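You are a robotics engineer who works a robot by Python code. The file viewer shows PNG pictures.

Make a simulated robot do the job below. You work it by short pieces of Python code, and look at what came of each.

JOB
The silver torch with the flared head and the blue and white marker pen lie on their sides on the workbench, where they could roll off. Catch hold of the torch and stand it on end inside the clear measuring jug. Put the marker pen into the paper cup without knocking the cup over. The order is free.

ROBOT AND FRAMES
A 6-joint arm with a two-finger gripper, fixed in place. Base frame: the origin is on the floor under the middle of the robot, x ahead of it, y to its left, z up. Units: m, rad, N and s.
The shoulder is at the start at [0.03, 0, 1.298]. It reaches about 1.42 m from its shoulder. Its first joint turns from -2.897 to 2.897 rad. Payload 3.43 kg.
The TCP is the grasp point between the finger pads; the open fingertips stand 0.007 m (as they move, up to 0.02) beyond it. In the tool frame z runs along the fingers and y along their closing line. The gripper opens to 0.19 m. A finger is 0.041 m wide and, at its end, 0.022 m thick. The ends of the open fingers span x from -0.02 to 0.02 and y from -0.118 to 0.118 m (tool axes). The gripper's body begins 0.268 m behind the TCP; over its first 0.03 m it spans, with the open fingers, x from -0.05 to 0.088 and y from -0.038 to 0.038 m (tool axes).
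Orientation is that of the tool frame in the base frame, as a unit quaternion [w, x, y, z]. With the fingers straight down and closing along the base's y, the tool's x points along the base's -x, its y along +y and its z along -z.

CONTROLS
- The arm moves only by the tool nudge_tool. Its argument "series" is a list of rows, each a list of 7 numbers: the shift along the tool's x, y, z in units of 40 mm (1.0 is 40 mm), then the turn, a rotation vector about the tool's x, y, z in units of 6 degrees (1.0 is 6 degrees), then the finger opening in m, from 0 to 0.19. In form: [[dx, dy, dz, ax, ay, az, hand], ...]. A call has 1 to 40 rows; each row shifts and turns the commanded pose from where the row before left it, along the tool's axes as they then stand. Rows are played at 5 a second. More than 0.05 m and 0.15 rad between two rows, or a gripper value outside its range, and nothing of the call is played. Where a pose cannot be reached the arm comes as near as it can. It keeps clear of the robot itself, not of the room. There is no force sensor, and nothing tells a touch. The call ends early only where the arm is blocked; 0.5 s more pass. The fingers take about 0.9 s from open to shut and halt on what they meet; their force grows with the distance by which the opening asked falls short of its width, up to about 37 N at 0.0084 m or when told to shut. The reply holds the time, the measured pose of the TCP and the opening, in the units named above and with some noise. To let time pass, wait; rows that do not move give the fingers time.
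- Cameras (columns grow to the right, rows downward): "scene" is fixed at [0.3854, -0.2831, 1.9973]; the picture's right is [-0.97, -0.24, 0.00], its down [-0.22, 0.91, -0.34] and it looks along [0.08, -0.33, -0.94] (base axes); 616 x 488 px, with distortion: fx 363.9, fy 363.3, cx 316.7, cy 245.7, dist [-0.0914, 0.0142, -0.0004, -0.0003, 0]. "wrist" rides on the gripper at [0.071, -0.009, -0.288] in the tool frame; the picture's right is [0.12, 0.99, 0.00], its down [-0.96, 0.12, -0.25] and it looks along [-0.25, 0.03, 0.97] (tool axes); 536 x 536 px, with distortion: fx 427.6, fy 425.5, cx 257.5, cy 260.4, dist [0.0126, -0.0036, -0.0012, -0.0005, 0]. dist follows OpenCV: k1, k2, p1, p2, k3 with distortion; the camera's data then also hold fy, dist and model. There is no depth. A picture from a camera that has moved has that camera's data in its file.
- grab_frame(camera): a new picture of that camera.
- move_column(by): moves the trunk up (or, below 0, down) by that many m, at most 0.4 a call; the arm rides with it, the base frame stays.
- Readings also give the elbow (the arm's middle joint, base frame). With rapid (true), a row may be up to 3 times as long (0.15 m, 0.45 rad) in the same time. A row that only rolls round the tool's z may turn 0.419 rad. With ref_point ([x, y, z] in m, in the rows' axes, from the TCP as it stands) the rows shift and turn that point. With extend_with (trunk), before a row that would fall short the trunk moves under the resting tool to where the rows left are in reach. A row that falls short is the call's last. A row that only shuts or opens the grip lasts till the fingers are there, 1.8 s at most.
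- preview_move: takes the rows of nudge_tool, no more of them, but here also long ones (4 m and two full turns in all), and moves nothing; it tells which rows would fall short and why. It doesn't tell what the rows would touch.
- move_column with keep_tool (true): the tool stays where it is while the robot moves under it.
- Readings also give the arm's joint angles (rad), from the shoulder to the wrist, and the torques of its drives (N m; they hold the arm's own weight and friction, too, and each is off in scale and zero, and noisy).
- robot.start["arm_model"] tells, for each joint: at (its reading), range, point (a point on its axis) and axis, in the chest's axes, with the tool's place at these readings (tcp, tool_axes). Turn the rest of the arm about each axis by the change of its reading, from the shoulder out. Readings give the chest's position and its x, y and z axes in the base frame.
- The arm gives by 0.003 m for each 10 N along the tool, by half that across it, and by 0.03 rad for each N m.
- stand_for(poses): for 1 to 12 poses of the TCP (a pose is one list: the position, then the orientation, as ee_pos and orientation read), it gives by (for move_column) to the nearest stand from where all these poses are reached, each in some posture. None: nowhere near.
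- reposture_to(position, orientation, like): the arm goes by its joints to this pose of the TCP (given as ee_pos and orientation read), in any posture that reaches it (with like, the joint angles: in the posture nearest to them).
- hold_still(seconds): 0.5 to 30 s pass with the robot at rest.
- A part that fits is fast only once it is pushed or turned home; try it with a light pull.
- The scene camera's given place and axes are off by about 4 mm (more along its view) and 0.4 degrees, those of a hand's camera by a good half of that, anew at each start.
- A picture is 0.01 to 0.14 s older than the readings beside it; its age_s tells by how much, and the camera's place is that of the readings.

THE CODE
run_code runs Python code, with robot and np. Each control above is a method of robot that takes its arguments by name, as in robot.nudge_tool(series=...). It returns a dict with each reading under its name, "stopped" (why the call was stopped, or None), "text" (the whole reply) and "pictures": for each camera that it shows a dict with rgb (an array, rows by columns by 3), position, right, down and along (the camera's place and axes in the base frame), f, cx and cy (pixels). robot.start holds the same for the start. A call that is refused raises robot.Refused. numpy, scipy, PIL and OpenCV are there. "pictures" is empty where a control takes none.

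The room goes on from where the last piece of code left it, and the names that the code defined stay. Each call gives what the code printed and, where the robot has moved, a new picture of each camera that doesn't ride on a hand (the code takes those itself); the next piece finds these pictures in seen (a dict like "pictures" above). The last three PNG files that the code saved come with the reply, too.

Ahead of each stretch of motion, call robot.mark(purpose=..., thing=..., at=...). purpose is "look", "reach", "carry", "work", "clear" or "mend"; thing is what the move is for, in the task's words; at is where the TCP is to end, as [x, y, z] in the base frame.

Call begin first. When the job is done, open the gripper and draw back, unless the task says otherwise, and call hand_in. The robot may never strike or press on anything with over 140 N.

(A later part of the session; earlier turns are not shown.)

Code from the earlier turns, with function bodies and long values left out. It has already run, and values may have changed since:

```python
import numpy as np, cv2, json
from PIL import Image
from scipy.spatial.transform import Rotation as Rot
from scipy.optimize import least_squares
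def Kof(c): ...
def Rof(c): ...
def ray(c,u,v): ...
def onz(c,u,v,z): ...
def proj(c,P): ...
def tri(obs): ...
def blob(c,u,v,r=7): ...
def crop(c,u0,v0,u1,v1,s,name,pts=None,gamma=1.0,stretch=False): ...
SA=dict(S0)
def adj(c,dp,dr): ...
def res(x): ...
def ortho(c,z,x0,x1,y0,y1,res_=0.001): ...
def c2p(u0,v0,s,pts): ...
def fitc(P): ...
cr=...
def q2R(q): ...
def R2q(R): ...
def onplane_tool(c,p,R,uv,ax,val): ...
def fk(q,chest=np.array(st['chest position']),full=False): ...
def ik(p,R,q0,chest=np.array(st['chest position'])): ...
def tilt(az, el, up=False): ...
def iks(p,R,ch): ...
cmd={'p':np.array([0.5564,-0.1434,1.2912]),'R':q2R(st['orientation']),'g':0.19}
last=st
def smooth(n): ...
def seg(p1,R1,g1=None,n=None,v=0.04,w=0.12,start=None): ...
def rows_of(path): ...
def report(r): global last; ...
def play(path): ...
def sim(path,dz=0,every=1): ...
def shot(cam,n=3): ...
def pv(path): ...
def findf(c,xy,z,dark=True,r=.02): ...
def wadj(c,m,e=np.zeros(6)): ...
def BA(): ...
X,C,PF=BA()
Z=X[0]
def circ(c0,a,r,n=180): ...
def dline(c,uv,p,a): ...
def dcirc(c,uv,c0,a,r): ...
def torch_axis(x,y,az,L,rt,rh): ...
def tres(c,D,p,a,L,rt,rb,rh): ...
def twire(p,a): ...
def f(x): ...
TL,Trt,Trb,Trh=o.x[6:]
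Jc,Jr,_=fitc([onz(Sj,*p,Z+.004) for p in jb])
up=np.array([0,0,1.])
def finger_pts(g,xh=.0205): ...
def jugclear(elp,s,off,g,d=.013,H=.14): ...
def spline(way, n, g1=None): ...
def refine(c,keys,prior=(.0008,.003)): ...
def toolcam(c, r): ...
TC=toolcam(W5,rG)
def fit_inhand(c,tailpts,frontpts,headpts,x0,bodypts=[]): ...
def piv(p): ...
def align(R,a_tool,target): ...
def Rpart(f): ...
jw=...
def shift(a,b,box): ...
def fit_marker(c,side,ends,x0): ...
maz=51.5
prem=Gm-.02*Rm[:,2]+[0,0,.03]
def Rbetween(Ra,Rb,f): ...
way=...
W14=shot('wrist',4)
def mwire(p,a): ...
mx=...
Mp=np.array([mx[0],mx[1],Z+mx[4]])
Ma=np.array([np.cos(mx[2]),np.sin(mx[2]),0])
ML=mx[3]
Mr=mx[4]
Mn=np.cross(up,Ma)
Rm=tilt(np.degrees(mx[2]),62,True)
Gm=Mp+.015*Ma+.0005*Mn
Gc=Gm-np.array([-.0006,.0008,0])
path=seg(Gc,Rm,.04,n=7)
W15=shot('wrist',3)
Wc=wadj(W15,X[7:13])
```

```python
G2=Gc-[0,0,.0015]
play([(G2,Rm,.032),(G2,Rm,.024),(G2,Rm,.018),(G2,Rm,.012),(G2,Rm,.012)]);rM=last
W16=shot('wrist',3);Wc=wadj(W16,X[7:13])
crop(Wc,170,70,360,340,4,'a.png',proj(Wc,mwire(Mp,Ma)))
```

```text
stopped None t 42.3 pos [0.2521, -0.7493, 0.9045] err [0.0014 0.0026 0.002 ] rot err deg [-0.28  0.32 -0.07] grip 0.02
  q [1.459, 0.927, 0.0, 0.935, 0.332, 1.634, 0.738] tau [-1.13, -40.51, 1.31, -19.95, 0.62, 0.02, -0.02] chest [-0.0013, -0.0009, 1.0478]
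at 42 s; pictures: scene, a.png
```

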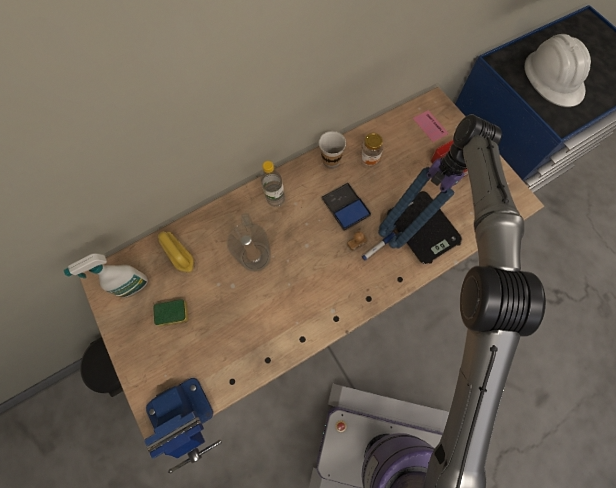

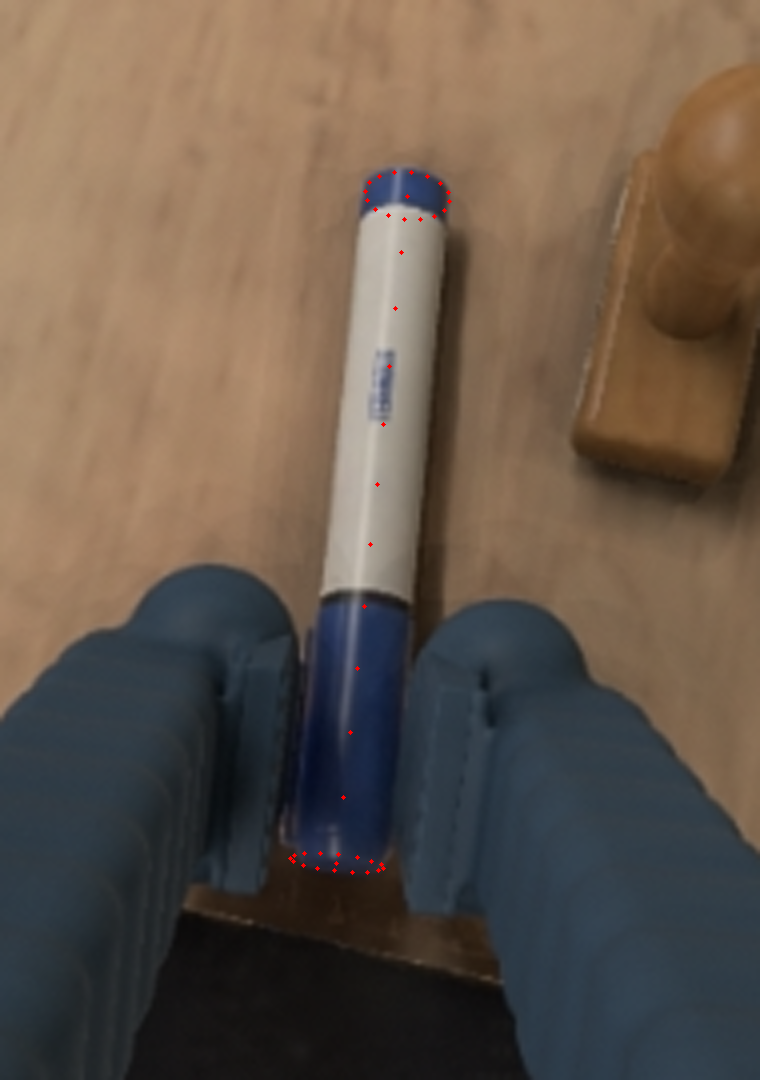

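```python
pn=np.array(rM['ee_pos']);Rn=q2R(rM['orientation'])
mp=Rn.T@(Mp-.0006*Mn+.0005*Ma-pn);ma=Rn.T@Ma;print(mp.round(4),ma.round(3))
Cc=np.array([.5045,-.9915]);CH=.110
psi=-85;lean=np.radians(13);hz=np.array([np.cos(np.radians(psi)),np.sin(np.radians(psi)),0])
adir=-np.cos(lean)*up-np.sin(lean)*hz
Rc=align(tilt(psi,41),ma,adir);Ft=mp+ML*ma
Pf=np.r_[Cc,Z+.012]-Rc@Ft;print(Pf)
robot.mark(purpose='carry',thing='blue and white marker pen',at=Pf.tolist())
R_l=Rbetween(Rm,Rc,.05)
play(seg(G2+[.003,.002,.05],R_l,n=6))
W17=shot('wrist',4);TC17=dict(TC);TC17['rgb']=W17['rgb']
crop(TC17,170,70,360,340,4,'a.png',proj(TC,mwire(mp,ma)))
```

```text
[-0.0217  0.0007  0.0046] [ 0.886 -0.001  0.463]
[ 0.50494312 -1.00400453  1.01093683]
stopped None t 43.8 pos [0.2537, -0.748, 0.9532] err [-0.      0.0019  0.0007] rot err deg [ 0.15 -0.18 -0.09] grip 0.02
  q [1.442, 0.859, 0.0, 0.942, 0.307, 1.641, 0.731] tau [-1.45, -41.1, 1.23, -22.16, 1.03, 0.74, -0.16] chest [-0.0013, -0.0011, 1.0478]
at 44 s; pictures: scene, a.png
```

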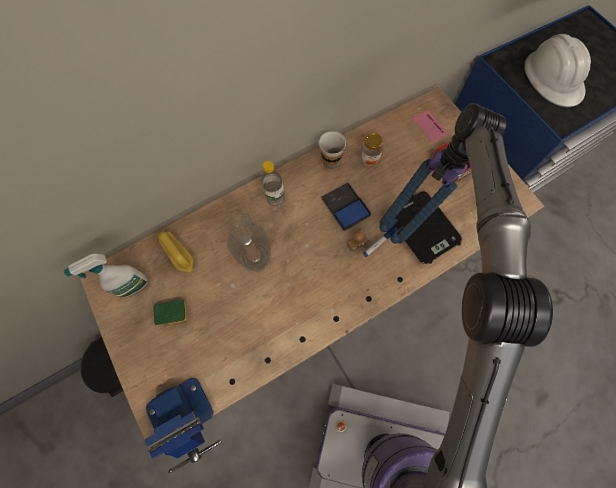

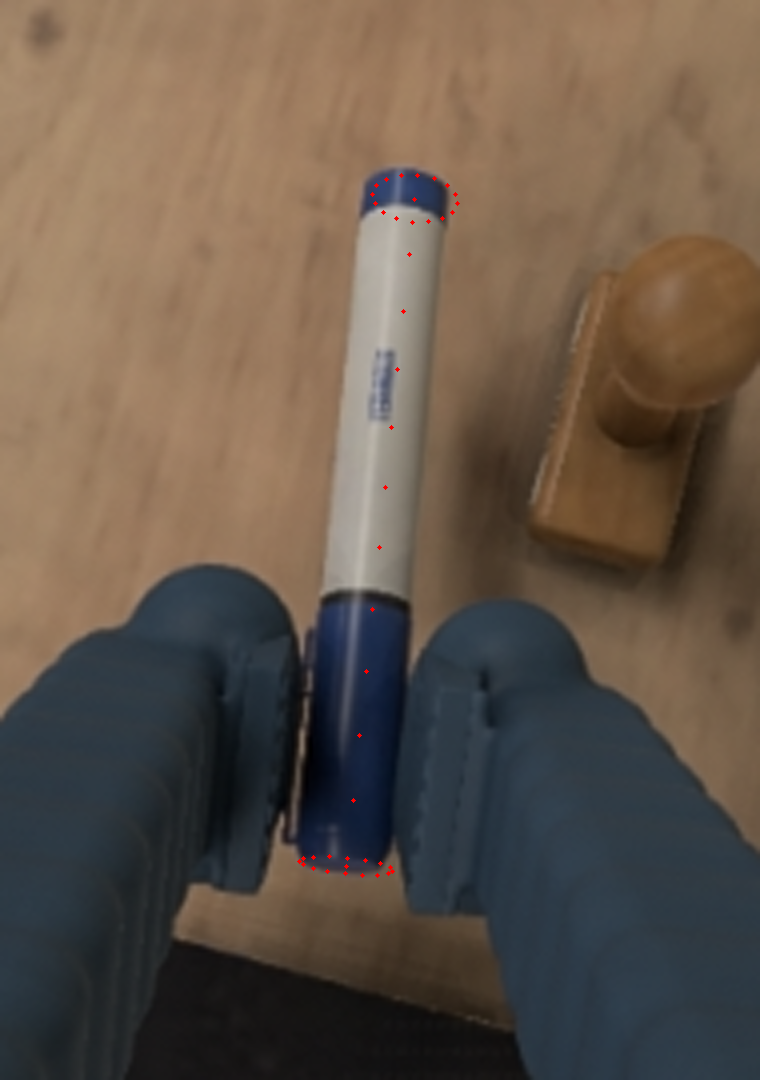

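```python
mp=mp+np.array([.0005,-.0011,.0003]);ML=.1345;Ft=mp+ML*ma
Pf=np.r_[Cc,Z+.014]-Rc@Ft
Pa=np.r_[Cc,Z+CH+.025]-Rc@Ft
R_a=cmd['R']
way=[(np.array([.285,-.752,1.035]),Rbetween(R_a,Rc,.22)),(np.array([.39,-.85,1.125]),Rbetween(R_a,Rc,.62)),(Pa,Rc)]
path=spline(way,24);sim(path,every=2)
obs={'stamp':(.352,-.712,.035,.075),'jar':(.373,-1.04,.04,.12),'bottle':(.657,-.80,.035,.23),'cup':(*Cc,.046,.11),'jug':(*Jc,.07,.17)}
def clear(path,with_marker=True):
    out={k:9 for k in obs};out['wall']=9;out['bench']=9
    for p,R,g in path:
        pts=[[x,y,z] for x in(-.02,.02) for y in(-.045,.045) for z in np.linspace(-.27,.0,10)]+[[0,0,.02]]+[[x,y,z] for x in(-.06,.11) for y in(-.05,.05) for z in(-.26,-.33,-.42)]
        if with_marker: pts+=[mp+s*ma for s in np.linspace(0,ML,6)]
        P=np.array(pts)@R.T+p
        for k,(x,y,r,h_) in obs.items():
            out[k]=min(out[k],np.hypot(np.maximum(np.hypot(P[:,0]-x,P[:,1]-y)-r,0),np.maximum(P[:,2]-Z-h_,0)).min())
        out['wall']=min(out['wall'],((1.60-(P[:,0]-P[:,1]))/np.sqrt(2)).min());out['bench']=min(out['bench'],P[:,2].min()-Z)
    return {k:round(float(v),3) for k,v in out.items()}
print(clear(path));down=seg(Pf,Rc,n=10,start=path[-1]);print(clear(down));sim(path+down,every=100)
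print(np.abs(np.array(rows_of(path))).max(0))
print(pv(path+down))
```

```text
0 [ 0.254 -0.75   0.955] [1.44 0.85 0.   0.95 0.3  1.63 0.73] True dq 0.02
2 [ 0.258 -0.75   0.971] [1.42 0.81 0.   0.99 0.28 1.59 0.72] True dq 0.03
4 [ 0.268 -0.751  0.999] [1.39 0.74 0.   1.04 0.24 1.53 0.7 ] True dq 0.04
6 [ 0.283 -0.752  1.032] [1.34 0.65 0.   1.11 0.18 1.44 0.69] True dq 0.05
8 [ 0.307 -0.763  1.065] [1.27 0.58 0.   1.15 0.1  1.34 0.68] True dq 0.05
10 [ 0.341 -0.795  1.099] [1.2  0.55 0.   1.14 0.01 1.25 0.69] True dq 0.05
12 [ 0.377 -0.836  1.122] [ 1.13  0.55  0.    1.12 -0.1   1.14  0.7 ] True dq 0.06
14 [ 0.412 -0.875  1.128] [ 1.08  0.56  0.    1.15 -0.23  0.99  0.72] True dq 0.07
16 [ 0.444 -0.916  1.132] [ 1.04  0.58  0.    1.16 -0.35  0.86  0.76] True dq 0.06
18 [ 0.472 -0.954  1.134] [ 1.01  0.62  0.    1.15 -0.47  0.75  0.81] True dq 0.06
20 [ 0.493 -0.985  1.135] [ 1.    0.66  0.    1.14 -0.58  0.68  0.85] True dq 0.05
22 [ 0.504 -1.002  1.135] [ 0.99  0.68  0.    1.13 -0.64  0.64  0.88] True dq 0.02
23 [ 0.506 -1.004  1.135] [ 0.99  0.68  0.    1.13 -0.65  0.64  0.88] True dq 0.01
{'stamp': 0.018, 'jar': 0.101, 'bottle': 0.144, 'cup': 0.025, 'jug': 0.213, 'wall': 0.025, 'bench': 0.051}
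{'stamp': 0.151, 'jar': 0.058, 'bottle': 0.093, 'cup': 0.0, 'jug': 0.135, 'wall': 0.025, 'bench': 0.014}
0 [ 0.254 -0.75   0.955] [1.44 0.85 0.   0.95 0.3  1.63 0.73] True dq 0.02
33 [ 0.506 -1.004  1.014] [ 0.99  0.74  0.    1.3  -0.91  0.47  1.19] True dq 0.01
[0.40836317 0.63178406 0.38763104 0.08746215 0.74132543 0.45852669
 0.012     ]
every row is in reach
at 44 s; pictures: scene
```

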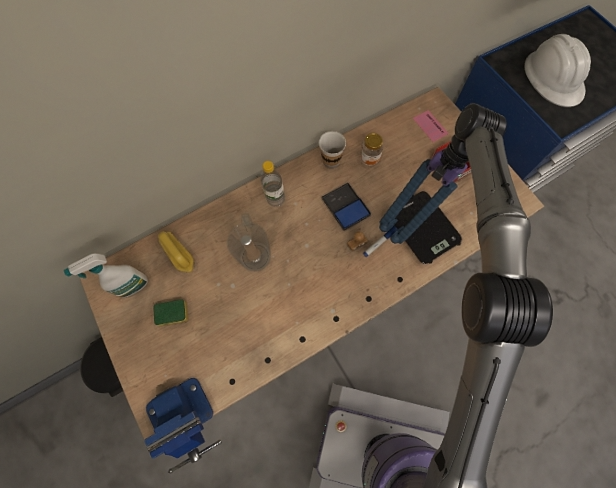

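```python
way=[(np.array([.277,-.758,1.045]),Rbetween(R_a,Rc,.20)),(np.array([.39,-.855,1.13]),Rbetween(R_a,Rc,.62)),(Pa,Rc)]
path=spline(way,22);print(clear(path));t=pv(path);print(t)
if t.startswith('every row'):
    play(path);W18=shot('wrist',4);Wc=wadj(W18,X[7:13]);S18=adj(shot('scene',4),X[1:4],X[4:7])
    cw=np.vstack([circ(np.r_[Cc,Z],up,.0313,30),circ(np.r_[Cc,Z+CH],up,.0455,50)])
    crop(Wc,150,0,380,320,4,'a.png',np.vstack([proj(Wc,cw),proj(TC,mwire(mp,ma))]))
```

```text
{'stamp': 0.021, 'jar': 0.101, 'bottle': 0.144, 'cup': 0.025, 'jug': 0.213, 'wall': 0.025, 'bench': 0.052}
every row is in reach
stopped None t 48.7 pos [0.5055, -1.0034, 1.1333] err [-0.0006  0.0007 -0.0018] rot err deg [-0.13 -0.05 -0.2 ] grip 0.02
  q [0.993, 0.681, 0.0, 1.131, -0.654, 0.632, 0.89] tau [-1.51, -37.33, 1.9, -25.52, 0.1, -0.43, -0.27] chest [-0.001, -0.0009, 1.0478]
at 49 s; pictures: scene, a.png
```

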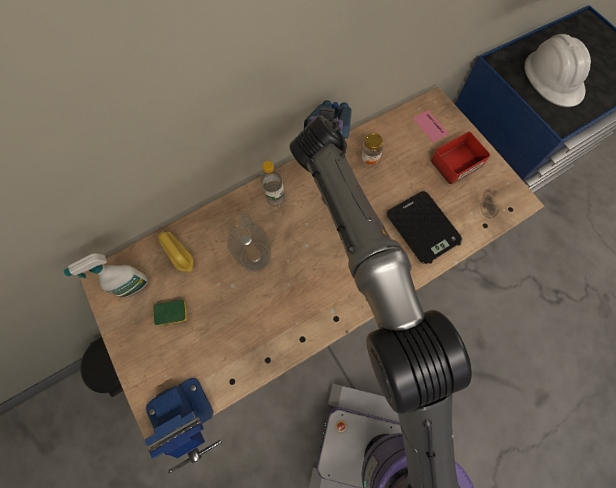

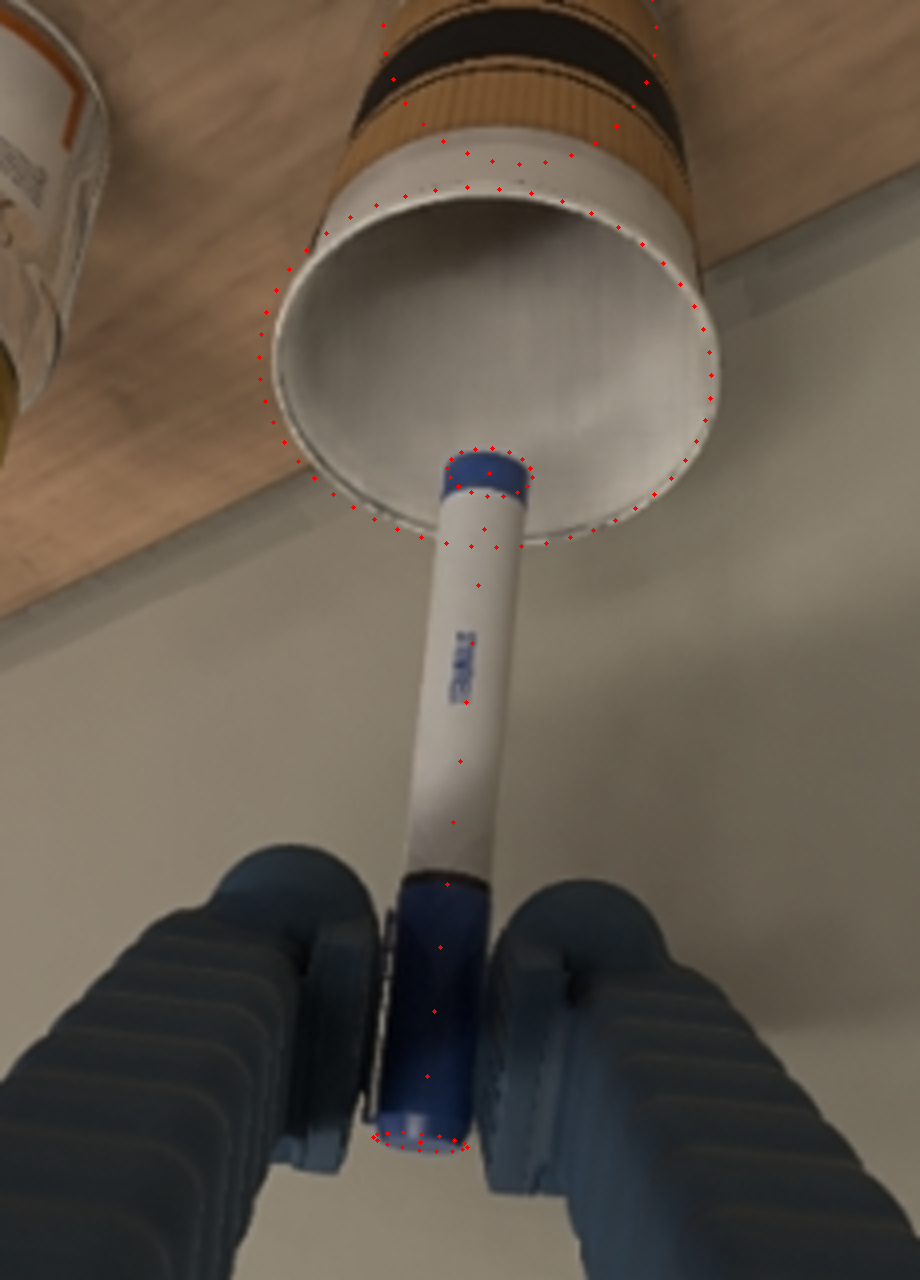

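```python
rp=c2p(150,0,4,[(271,360),(300,262),(380,210),(490,190),(600,213),(690,288),(721,375),(690,463),(600,528),(540,545),(400,526),(320,472),(285,420)])
def f(x):
    r=[np.linalg.norm(onz(Wc,*u,Z+x[2])[:2]-x[:2])-x[3] for u in rp]+[.5*(np.linalg.norm(onz(C['S'],*u,Z+x[2])[:2]-x[:2])-x[3]) for u in cr]
    return np.array(r)*1000
o2=least_squares(f,[*Cc,CH,.045],x_scale=.003);print(o2.x.round(4),o2.fun.round(1))
Cc=o2.x[:2];CH=o2.x[2];CR=o2.x[3]
Pf=np.r_[Cc,Z+.0135]-Rc@Ft
def cupclear(P,R,g):
    pts=[]
    for sg in(1,-1):
        for a in np.linspace(0,2*np.pi,36):
            for y,rr in((0,.0205),(.008,.0205),(.016,.017),(.022,.01)): pts.append([rr*np.cos(a),sg*(g/2+y),rr*np.sin(a)])
        for z in np.arange(-.1,-.009,.003):
            for y in np.linspace(0,.033,8): pts.append([.0205,sg*(g/2+y),z])
    Q=np.array(pts)@R.T+P;return np.hypot(np.hypot(*(Q[:,:2]-Cc).T)-CR+.001,np.maximum(Q[:,2]-Z-CH,0)).min()
print('finger to rim',[round(cupclear(Pf,Rc,g),4) for g in(.02,.03,.036)])
Q=np.array([mp+s*ma for s in np.linspace(0,ML,60)])@Rc.T+Pf;i=np.abs(Q[:,2]-Z-CH).argmin();print('marker to rim',CR-.003-np.linalg.norm(Q[i,:2]-Cc)-Mr)
path=seg(Pf+[0,0,.001],Rc,n=11);t=pv(path);print(t)
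if t.startswith('every row') and cupclear(Pf,Rc,.03)>.005:
    robot.mark(purpose='carry',thing='blue and white marker pen',at=Pf.tolist())
    play(path);W19=shot('wrist',4);Wc=wadj(W19,X[7:13])
    cw=np.vstack([circ(np.r_[Cc,Z],up,.0313,30),circ(np.r_[Cc,Z+CH],up,CR,50)])
    crop(Wc,150,50,380,340,4,'a.png',np.vstack([proj(Wc,cw),proj(TC,mwire(mp,ma))]))
```

```text
[ 0.5059 -0.9885  0.1126  0.0449] [-0.6  0.6 -0.5 -0.6 -0.1 -0.3  0.3  0.1 -0.1  0.5  0.1 -0.4 -0.6 -0.4
 -0.2  0.2 -0.1 -0.1  0.2  0.7  1.   1.4  0.7  0.1 -0.4]
finger to rim [np.float64(0.0099), np.float64(0.0073), np.float64(0.0056)]
marker to rim 0.010431813538392195
every row is in reach
stopped None t 51.3 pos [0.509, -1.0016, 1.0139] err [ 0.0016 -0.0005 -0.0007] rot err deg [0.2  0.06 0.02] grip 0.02
  q [0.99, 0.742, 0.0, 1.292, -0.897, 0.478, 1.178] tau [-1.12, -39.07, 1.12, -23.31, -0.33, -0.31, 0.01] chest [-0.0009, -0.001, 1.0478]
at 51 s; pictures: scene, a.png
```

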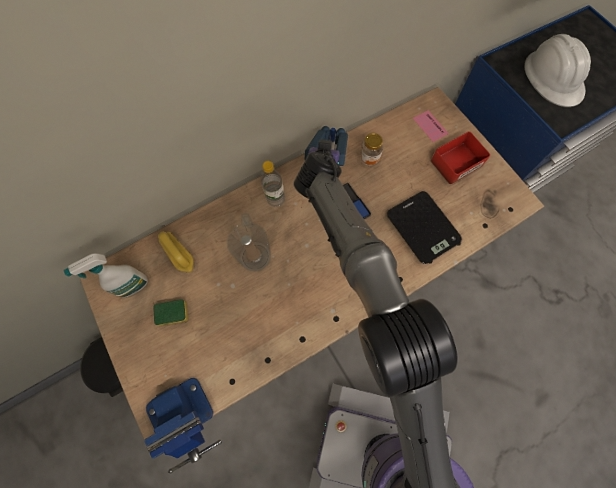

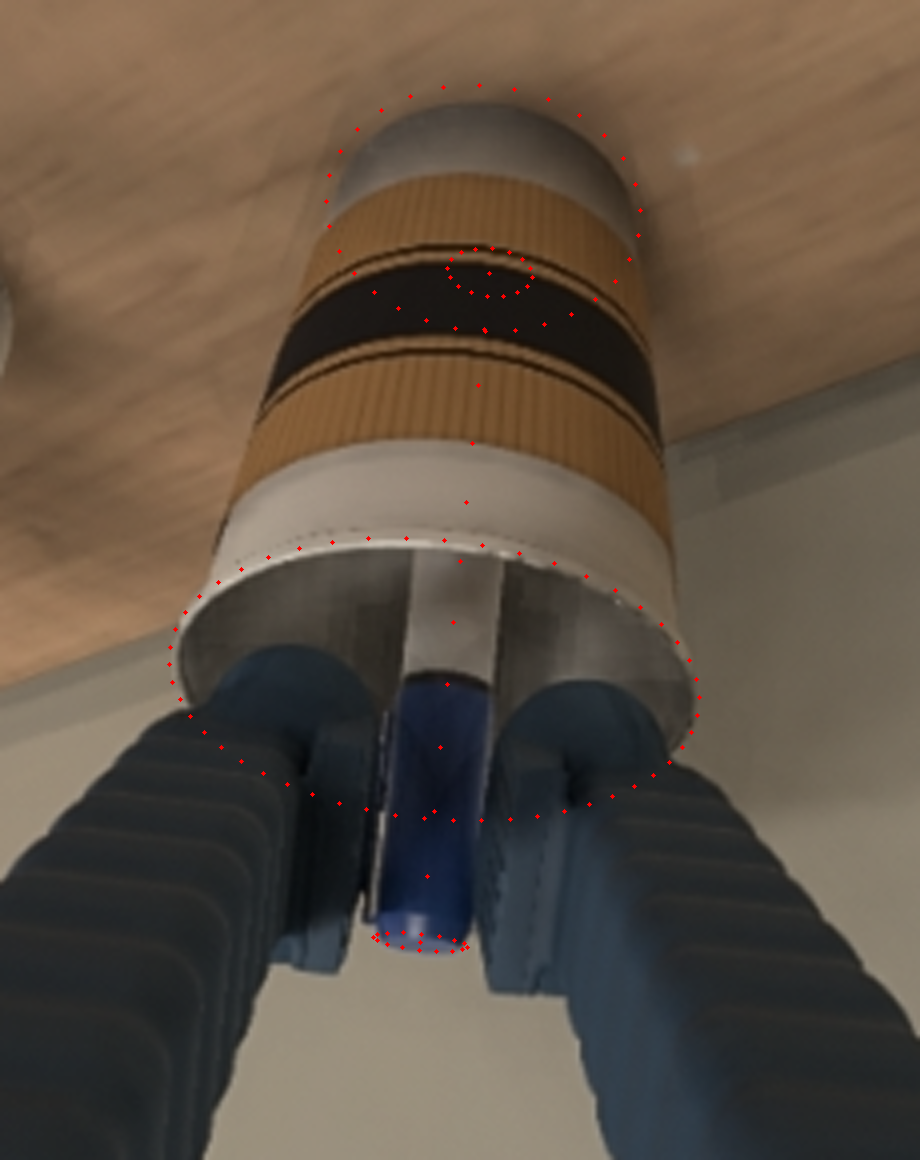

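```python
p=cmd['p'].copy();back=p-.11*Rc[:,2]+[0,0,.04]
robot.mark(purpose='clear',thing='blue and white marker pen',at=back.tolist())
play([(p,Rc,.019),(p,Rc,.025),(p,Rc,.031),(p,Rc,.031)])
W20=shot('wrist',3);Wc=wadj(W20,X[7:13])
crop(Wc,150,50,380,340,4,'a.png',proj(Wc,cw),gamma=.8)
```

```text
stopped None t 52.7 pos [0.5088, -1.0016, 1.0139] err [ 0.0014 -0.0005 -0.0007] rot err deg [0.3  0.18 0.06] grip 0.0312
  q [0.99, 0.742, 0.0, 1.292, -0.895, 0.48, 1.176] tau [-1.61, -38.89, 1.22, -22.97, -0.38, -0.48, 0.02] chest [-0.0008, -0.001, 1.0478]
at 53 s; pictures: scene, a.png
```

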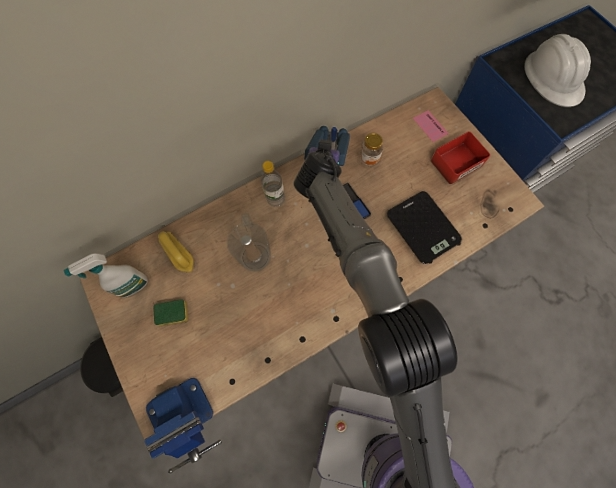

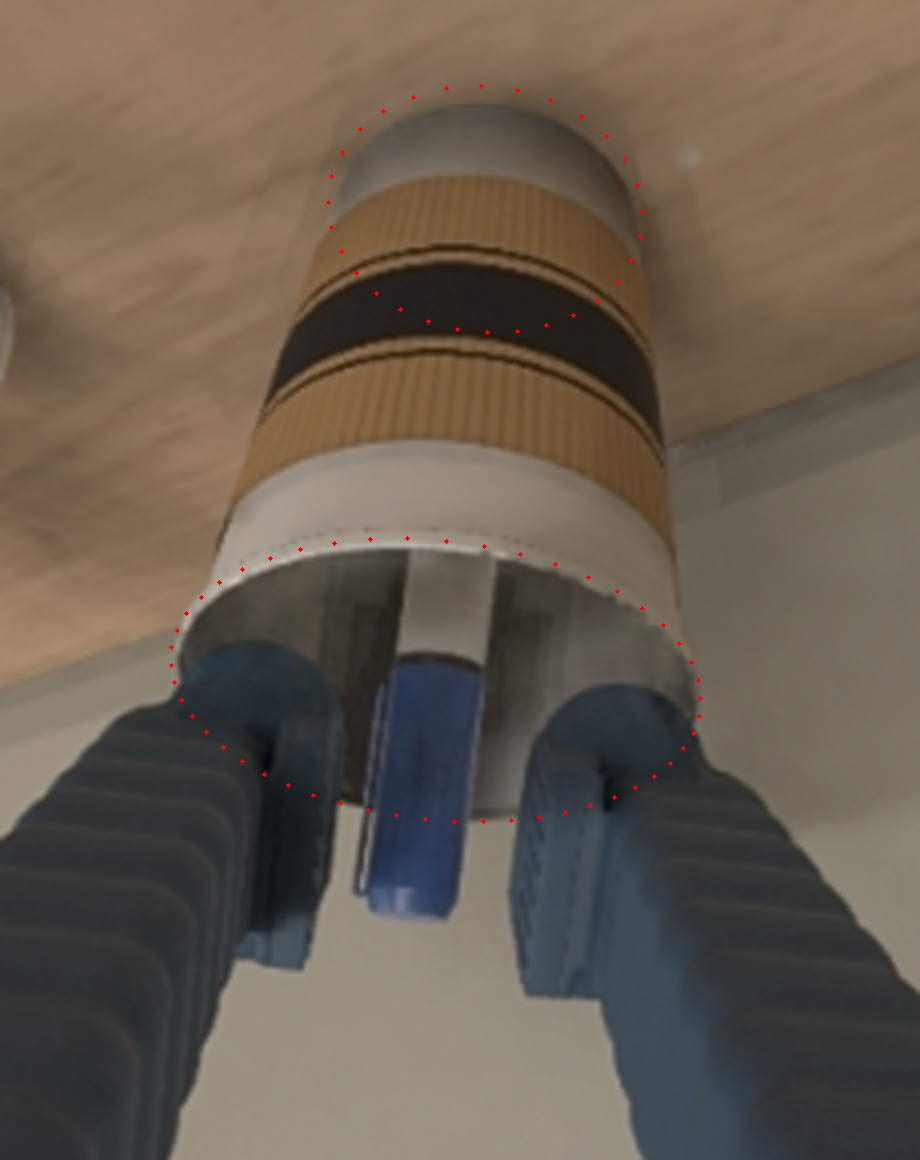

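```python
p=cmd['p'].copy();b1=p-.045*Rc[:,2]+[0,0,.012];back=p-.15*Rc[:,2]+[0,0,.05]
robot.mark(purpose='clear',thing='blue and white marker pen',at=back.tolist())
path=spline([(b1,Rc,.031),(back,Rc,.09)],11)
print([round(float(cupclear(*q_)),3) for q_ in path],clear(path[4:],False));t=pv(path);print(t)
if t.startswith('every row'):
    play(path);W21=shot('wrist',3);Wc=wadj(W21,X[7:13]);S21=shot('scene',5)
    crop(Wc,100,0,436,336,3,'a.png',proj(Wc,cw),gamma=.8)
    Sc=adj(S21,X[1:4],X[4:7]);crop(Sc,215,200,285,280,12,'b.png',proj(Sc,np.vstack([jw,circ(np.r_[Jc,Z+.164],up,Trt,20),circ(np.r_[Jc,Z+.004],up,Trh,20)])))
    d=np.abs(S21['rgb'].astype(float)-SA['rgb']).mean(2);Image.fromarray(np.clip(d*5,0,255).astype(np.uint8)).resize((1232,976)).save('d.png')
```

```text
[0.011, 0.019, 0.031, 0.044, 0.062, 0.083, 0.106, 0.127, 0.144, 0.156, 0.16] {'stamp': 0.211, 'jar': 0.108, 'bottle': 0.095, 'cup': 0.072, 'jug': 0.146, 'wall': 0.065, 'bench': 0.18}
every row is in reach
stopped None t 55.6 pos [0.4976, -0.8867, 1.1621] err [ 0.0002  0.0009 -0.0001] rot err deg [ 0.04  0.2  -0.05] grip 0.0904
  q [0.918, 0.478, 0.0, 1.429, -0.787, 0.609, 1.079] tau [-2.02, -31.1, 1.44, -23.63, -0.51, -0.42, 0.0] chest [-0.0009, -0.001, 1.0478]
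at 56 s; pictures: scene, a.png, b.png, d.png
```

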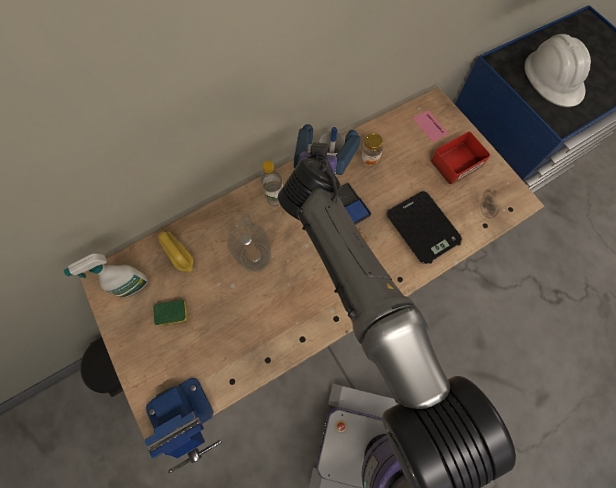

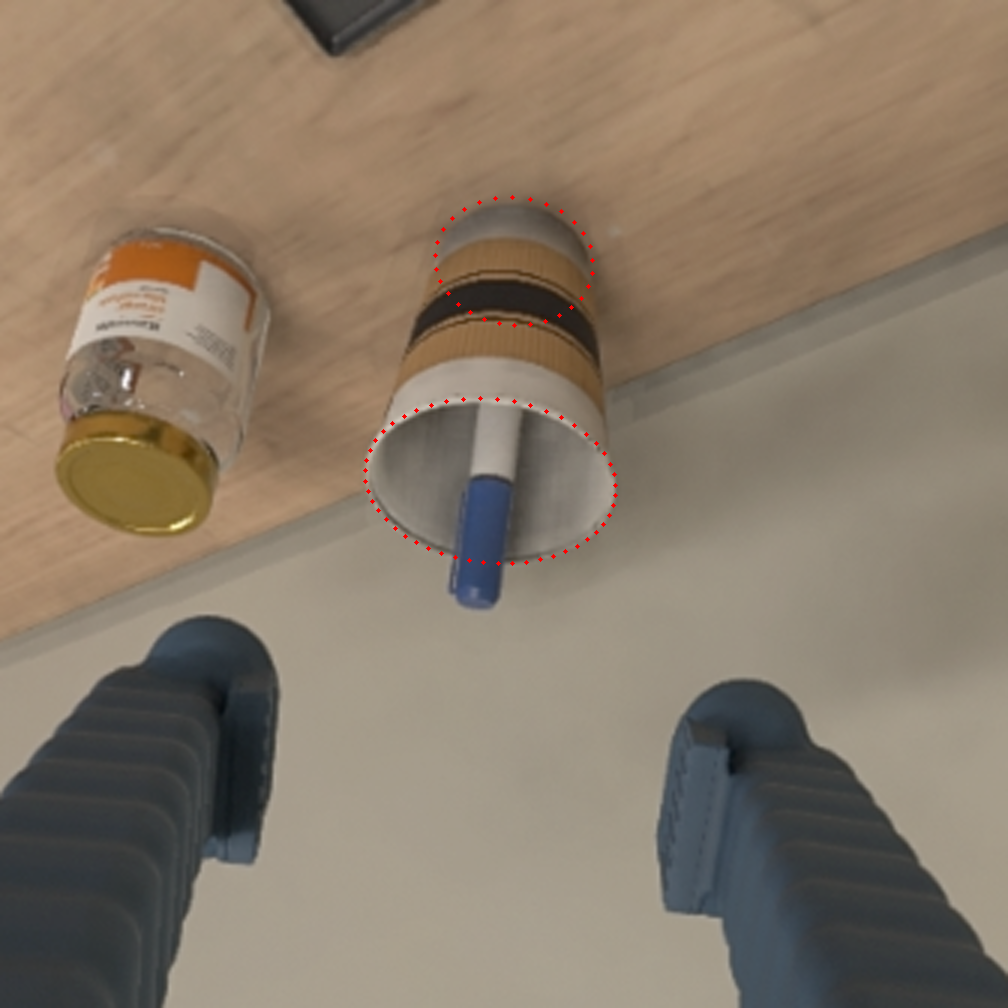

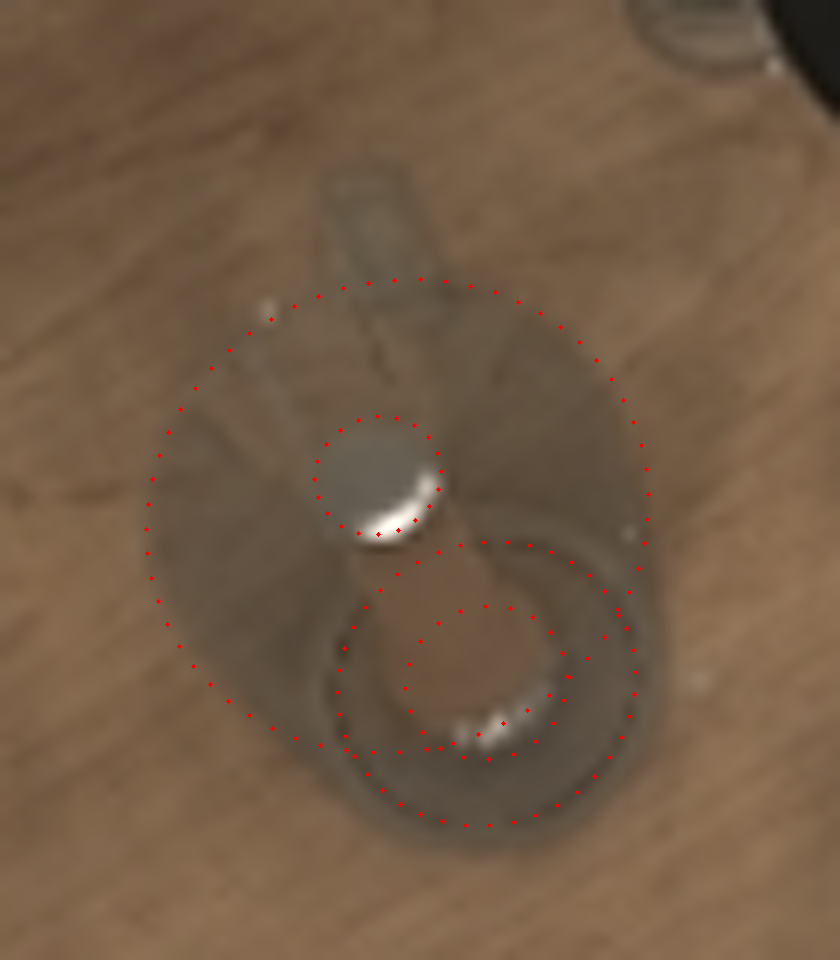

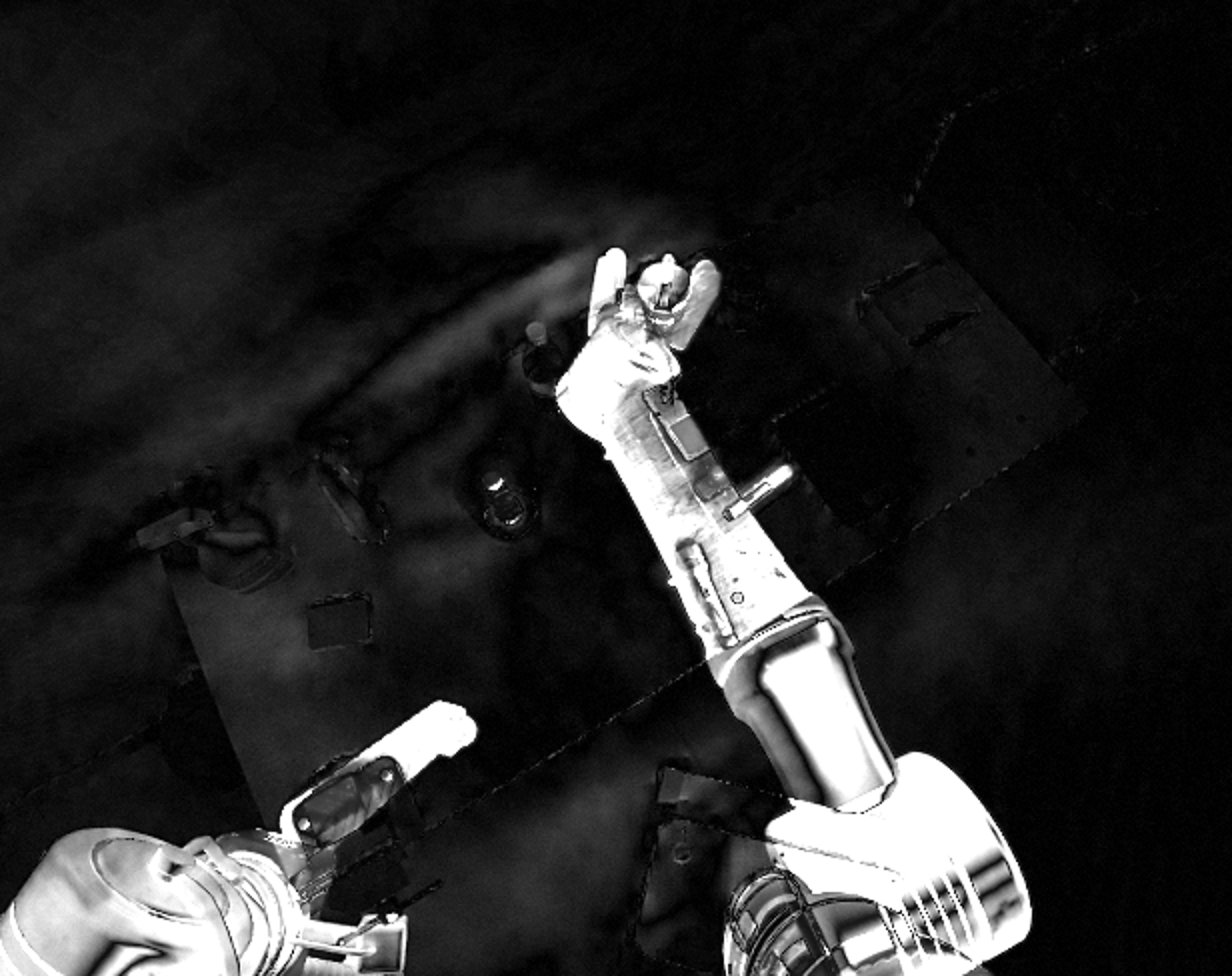

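Request:
hand_in()

```text
Handed in.
```

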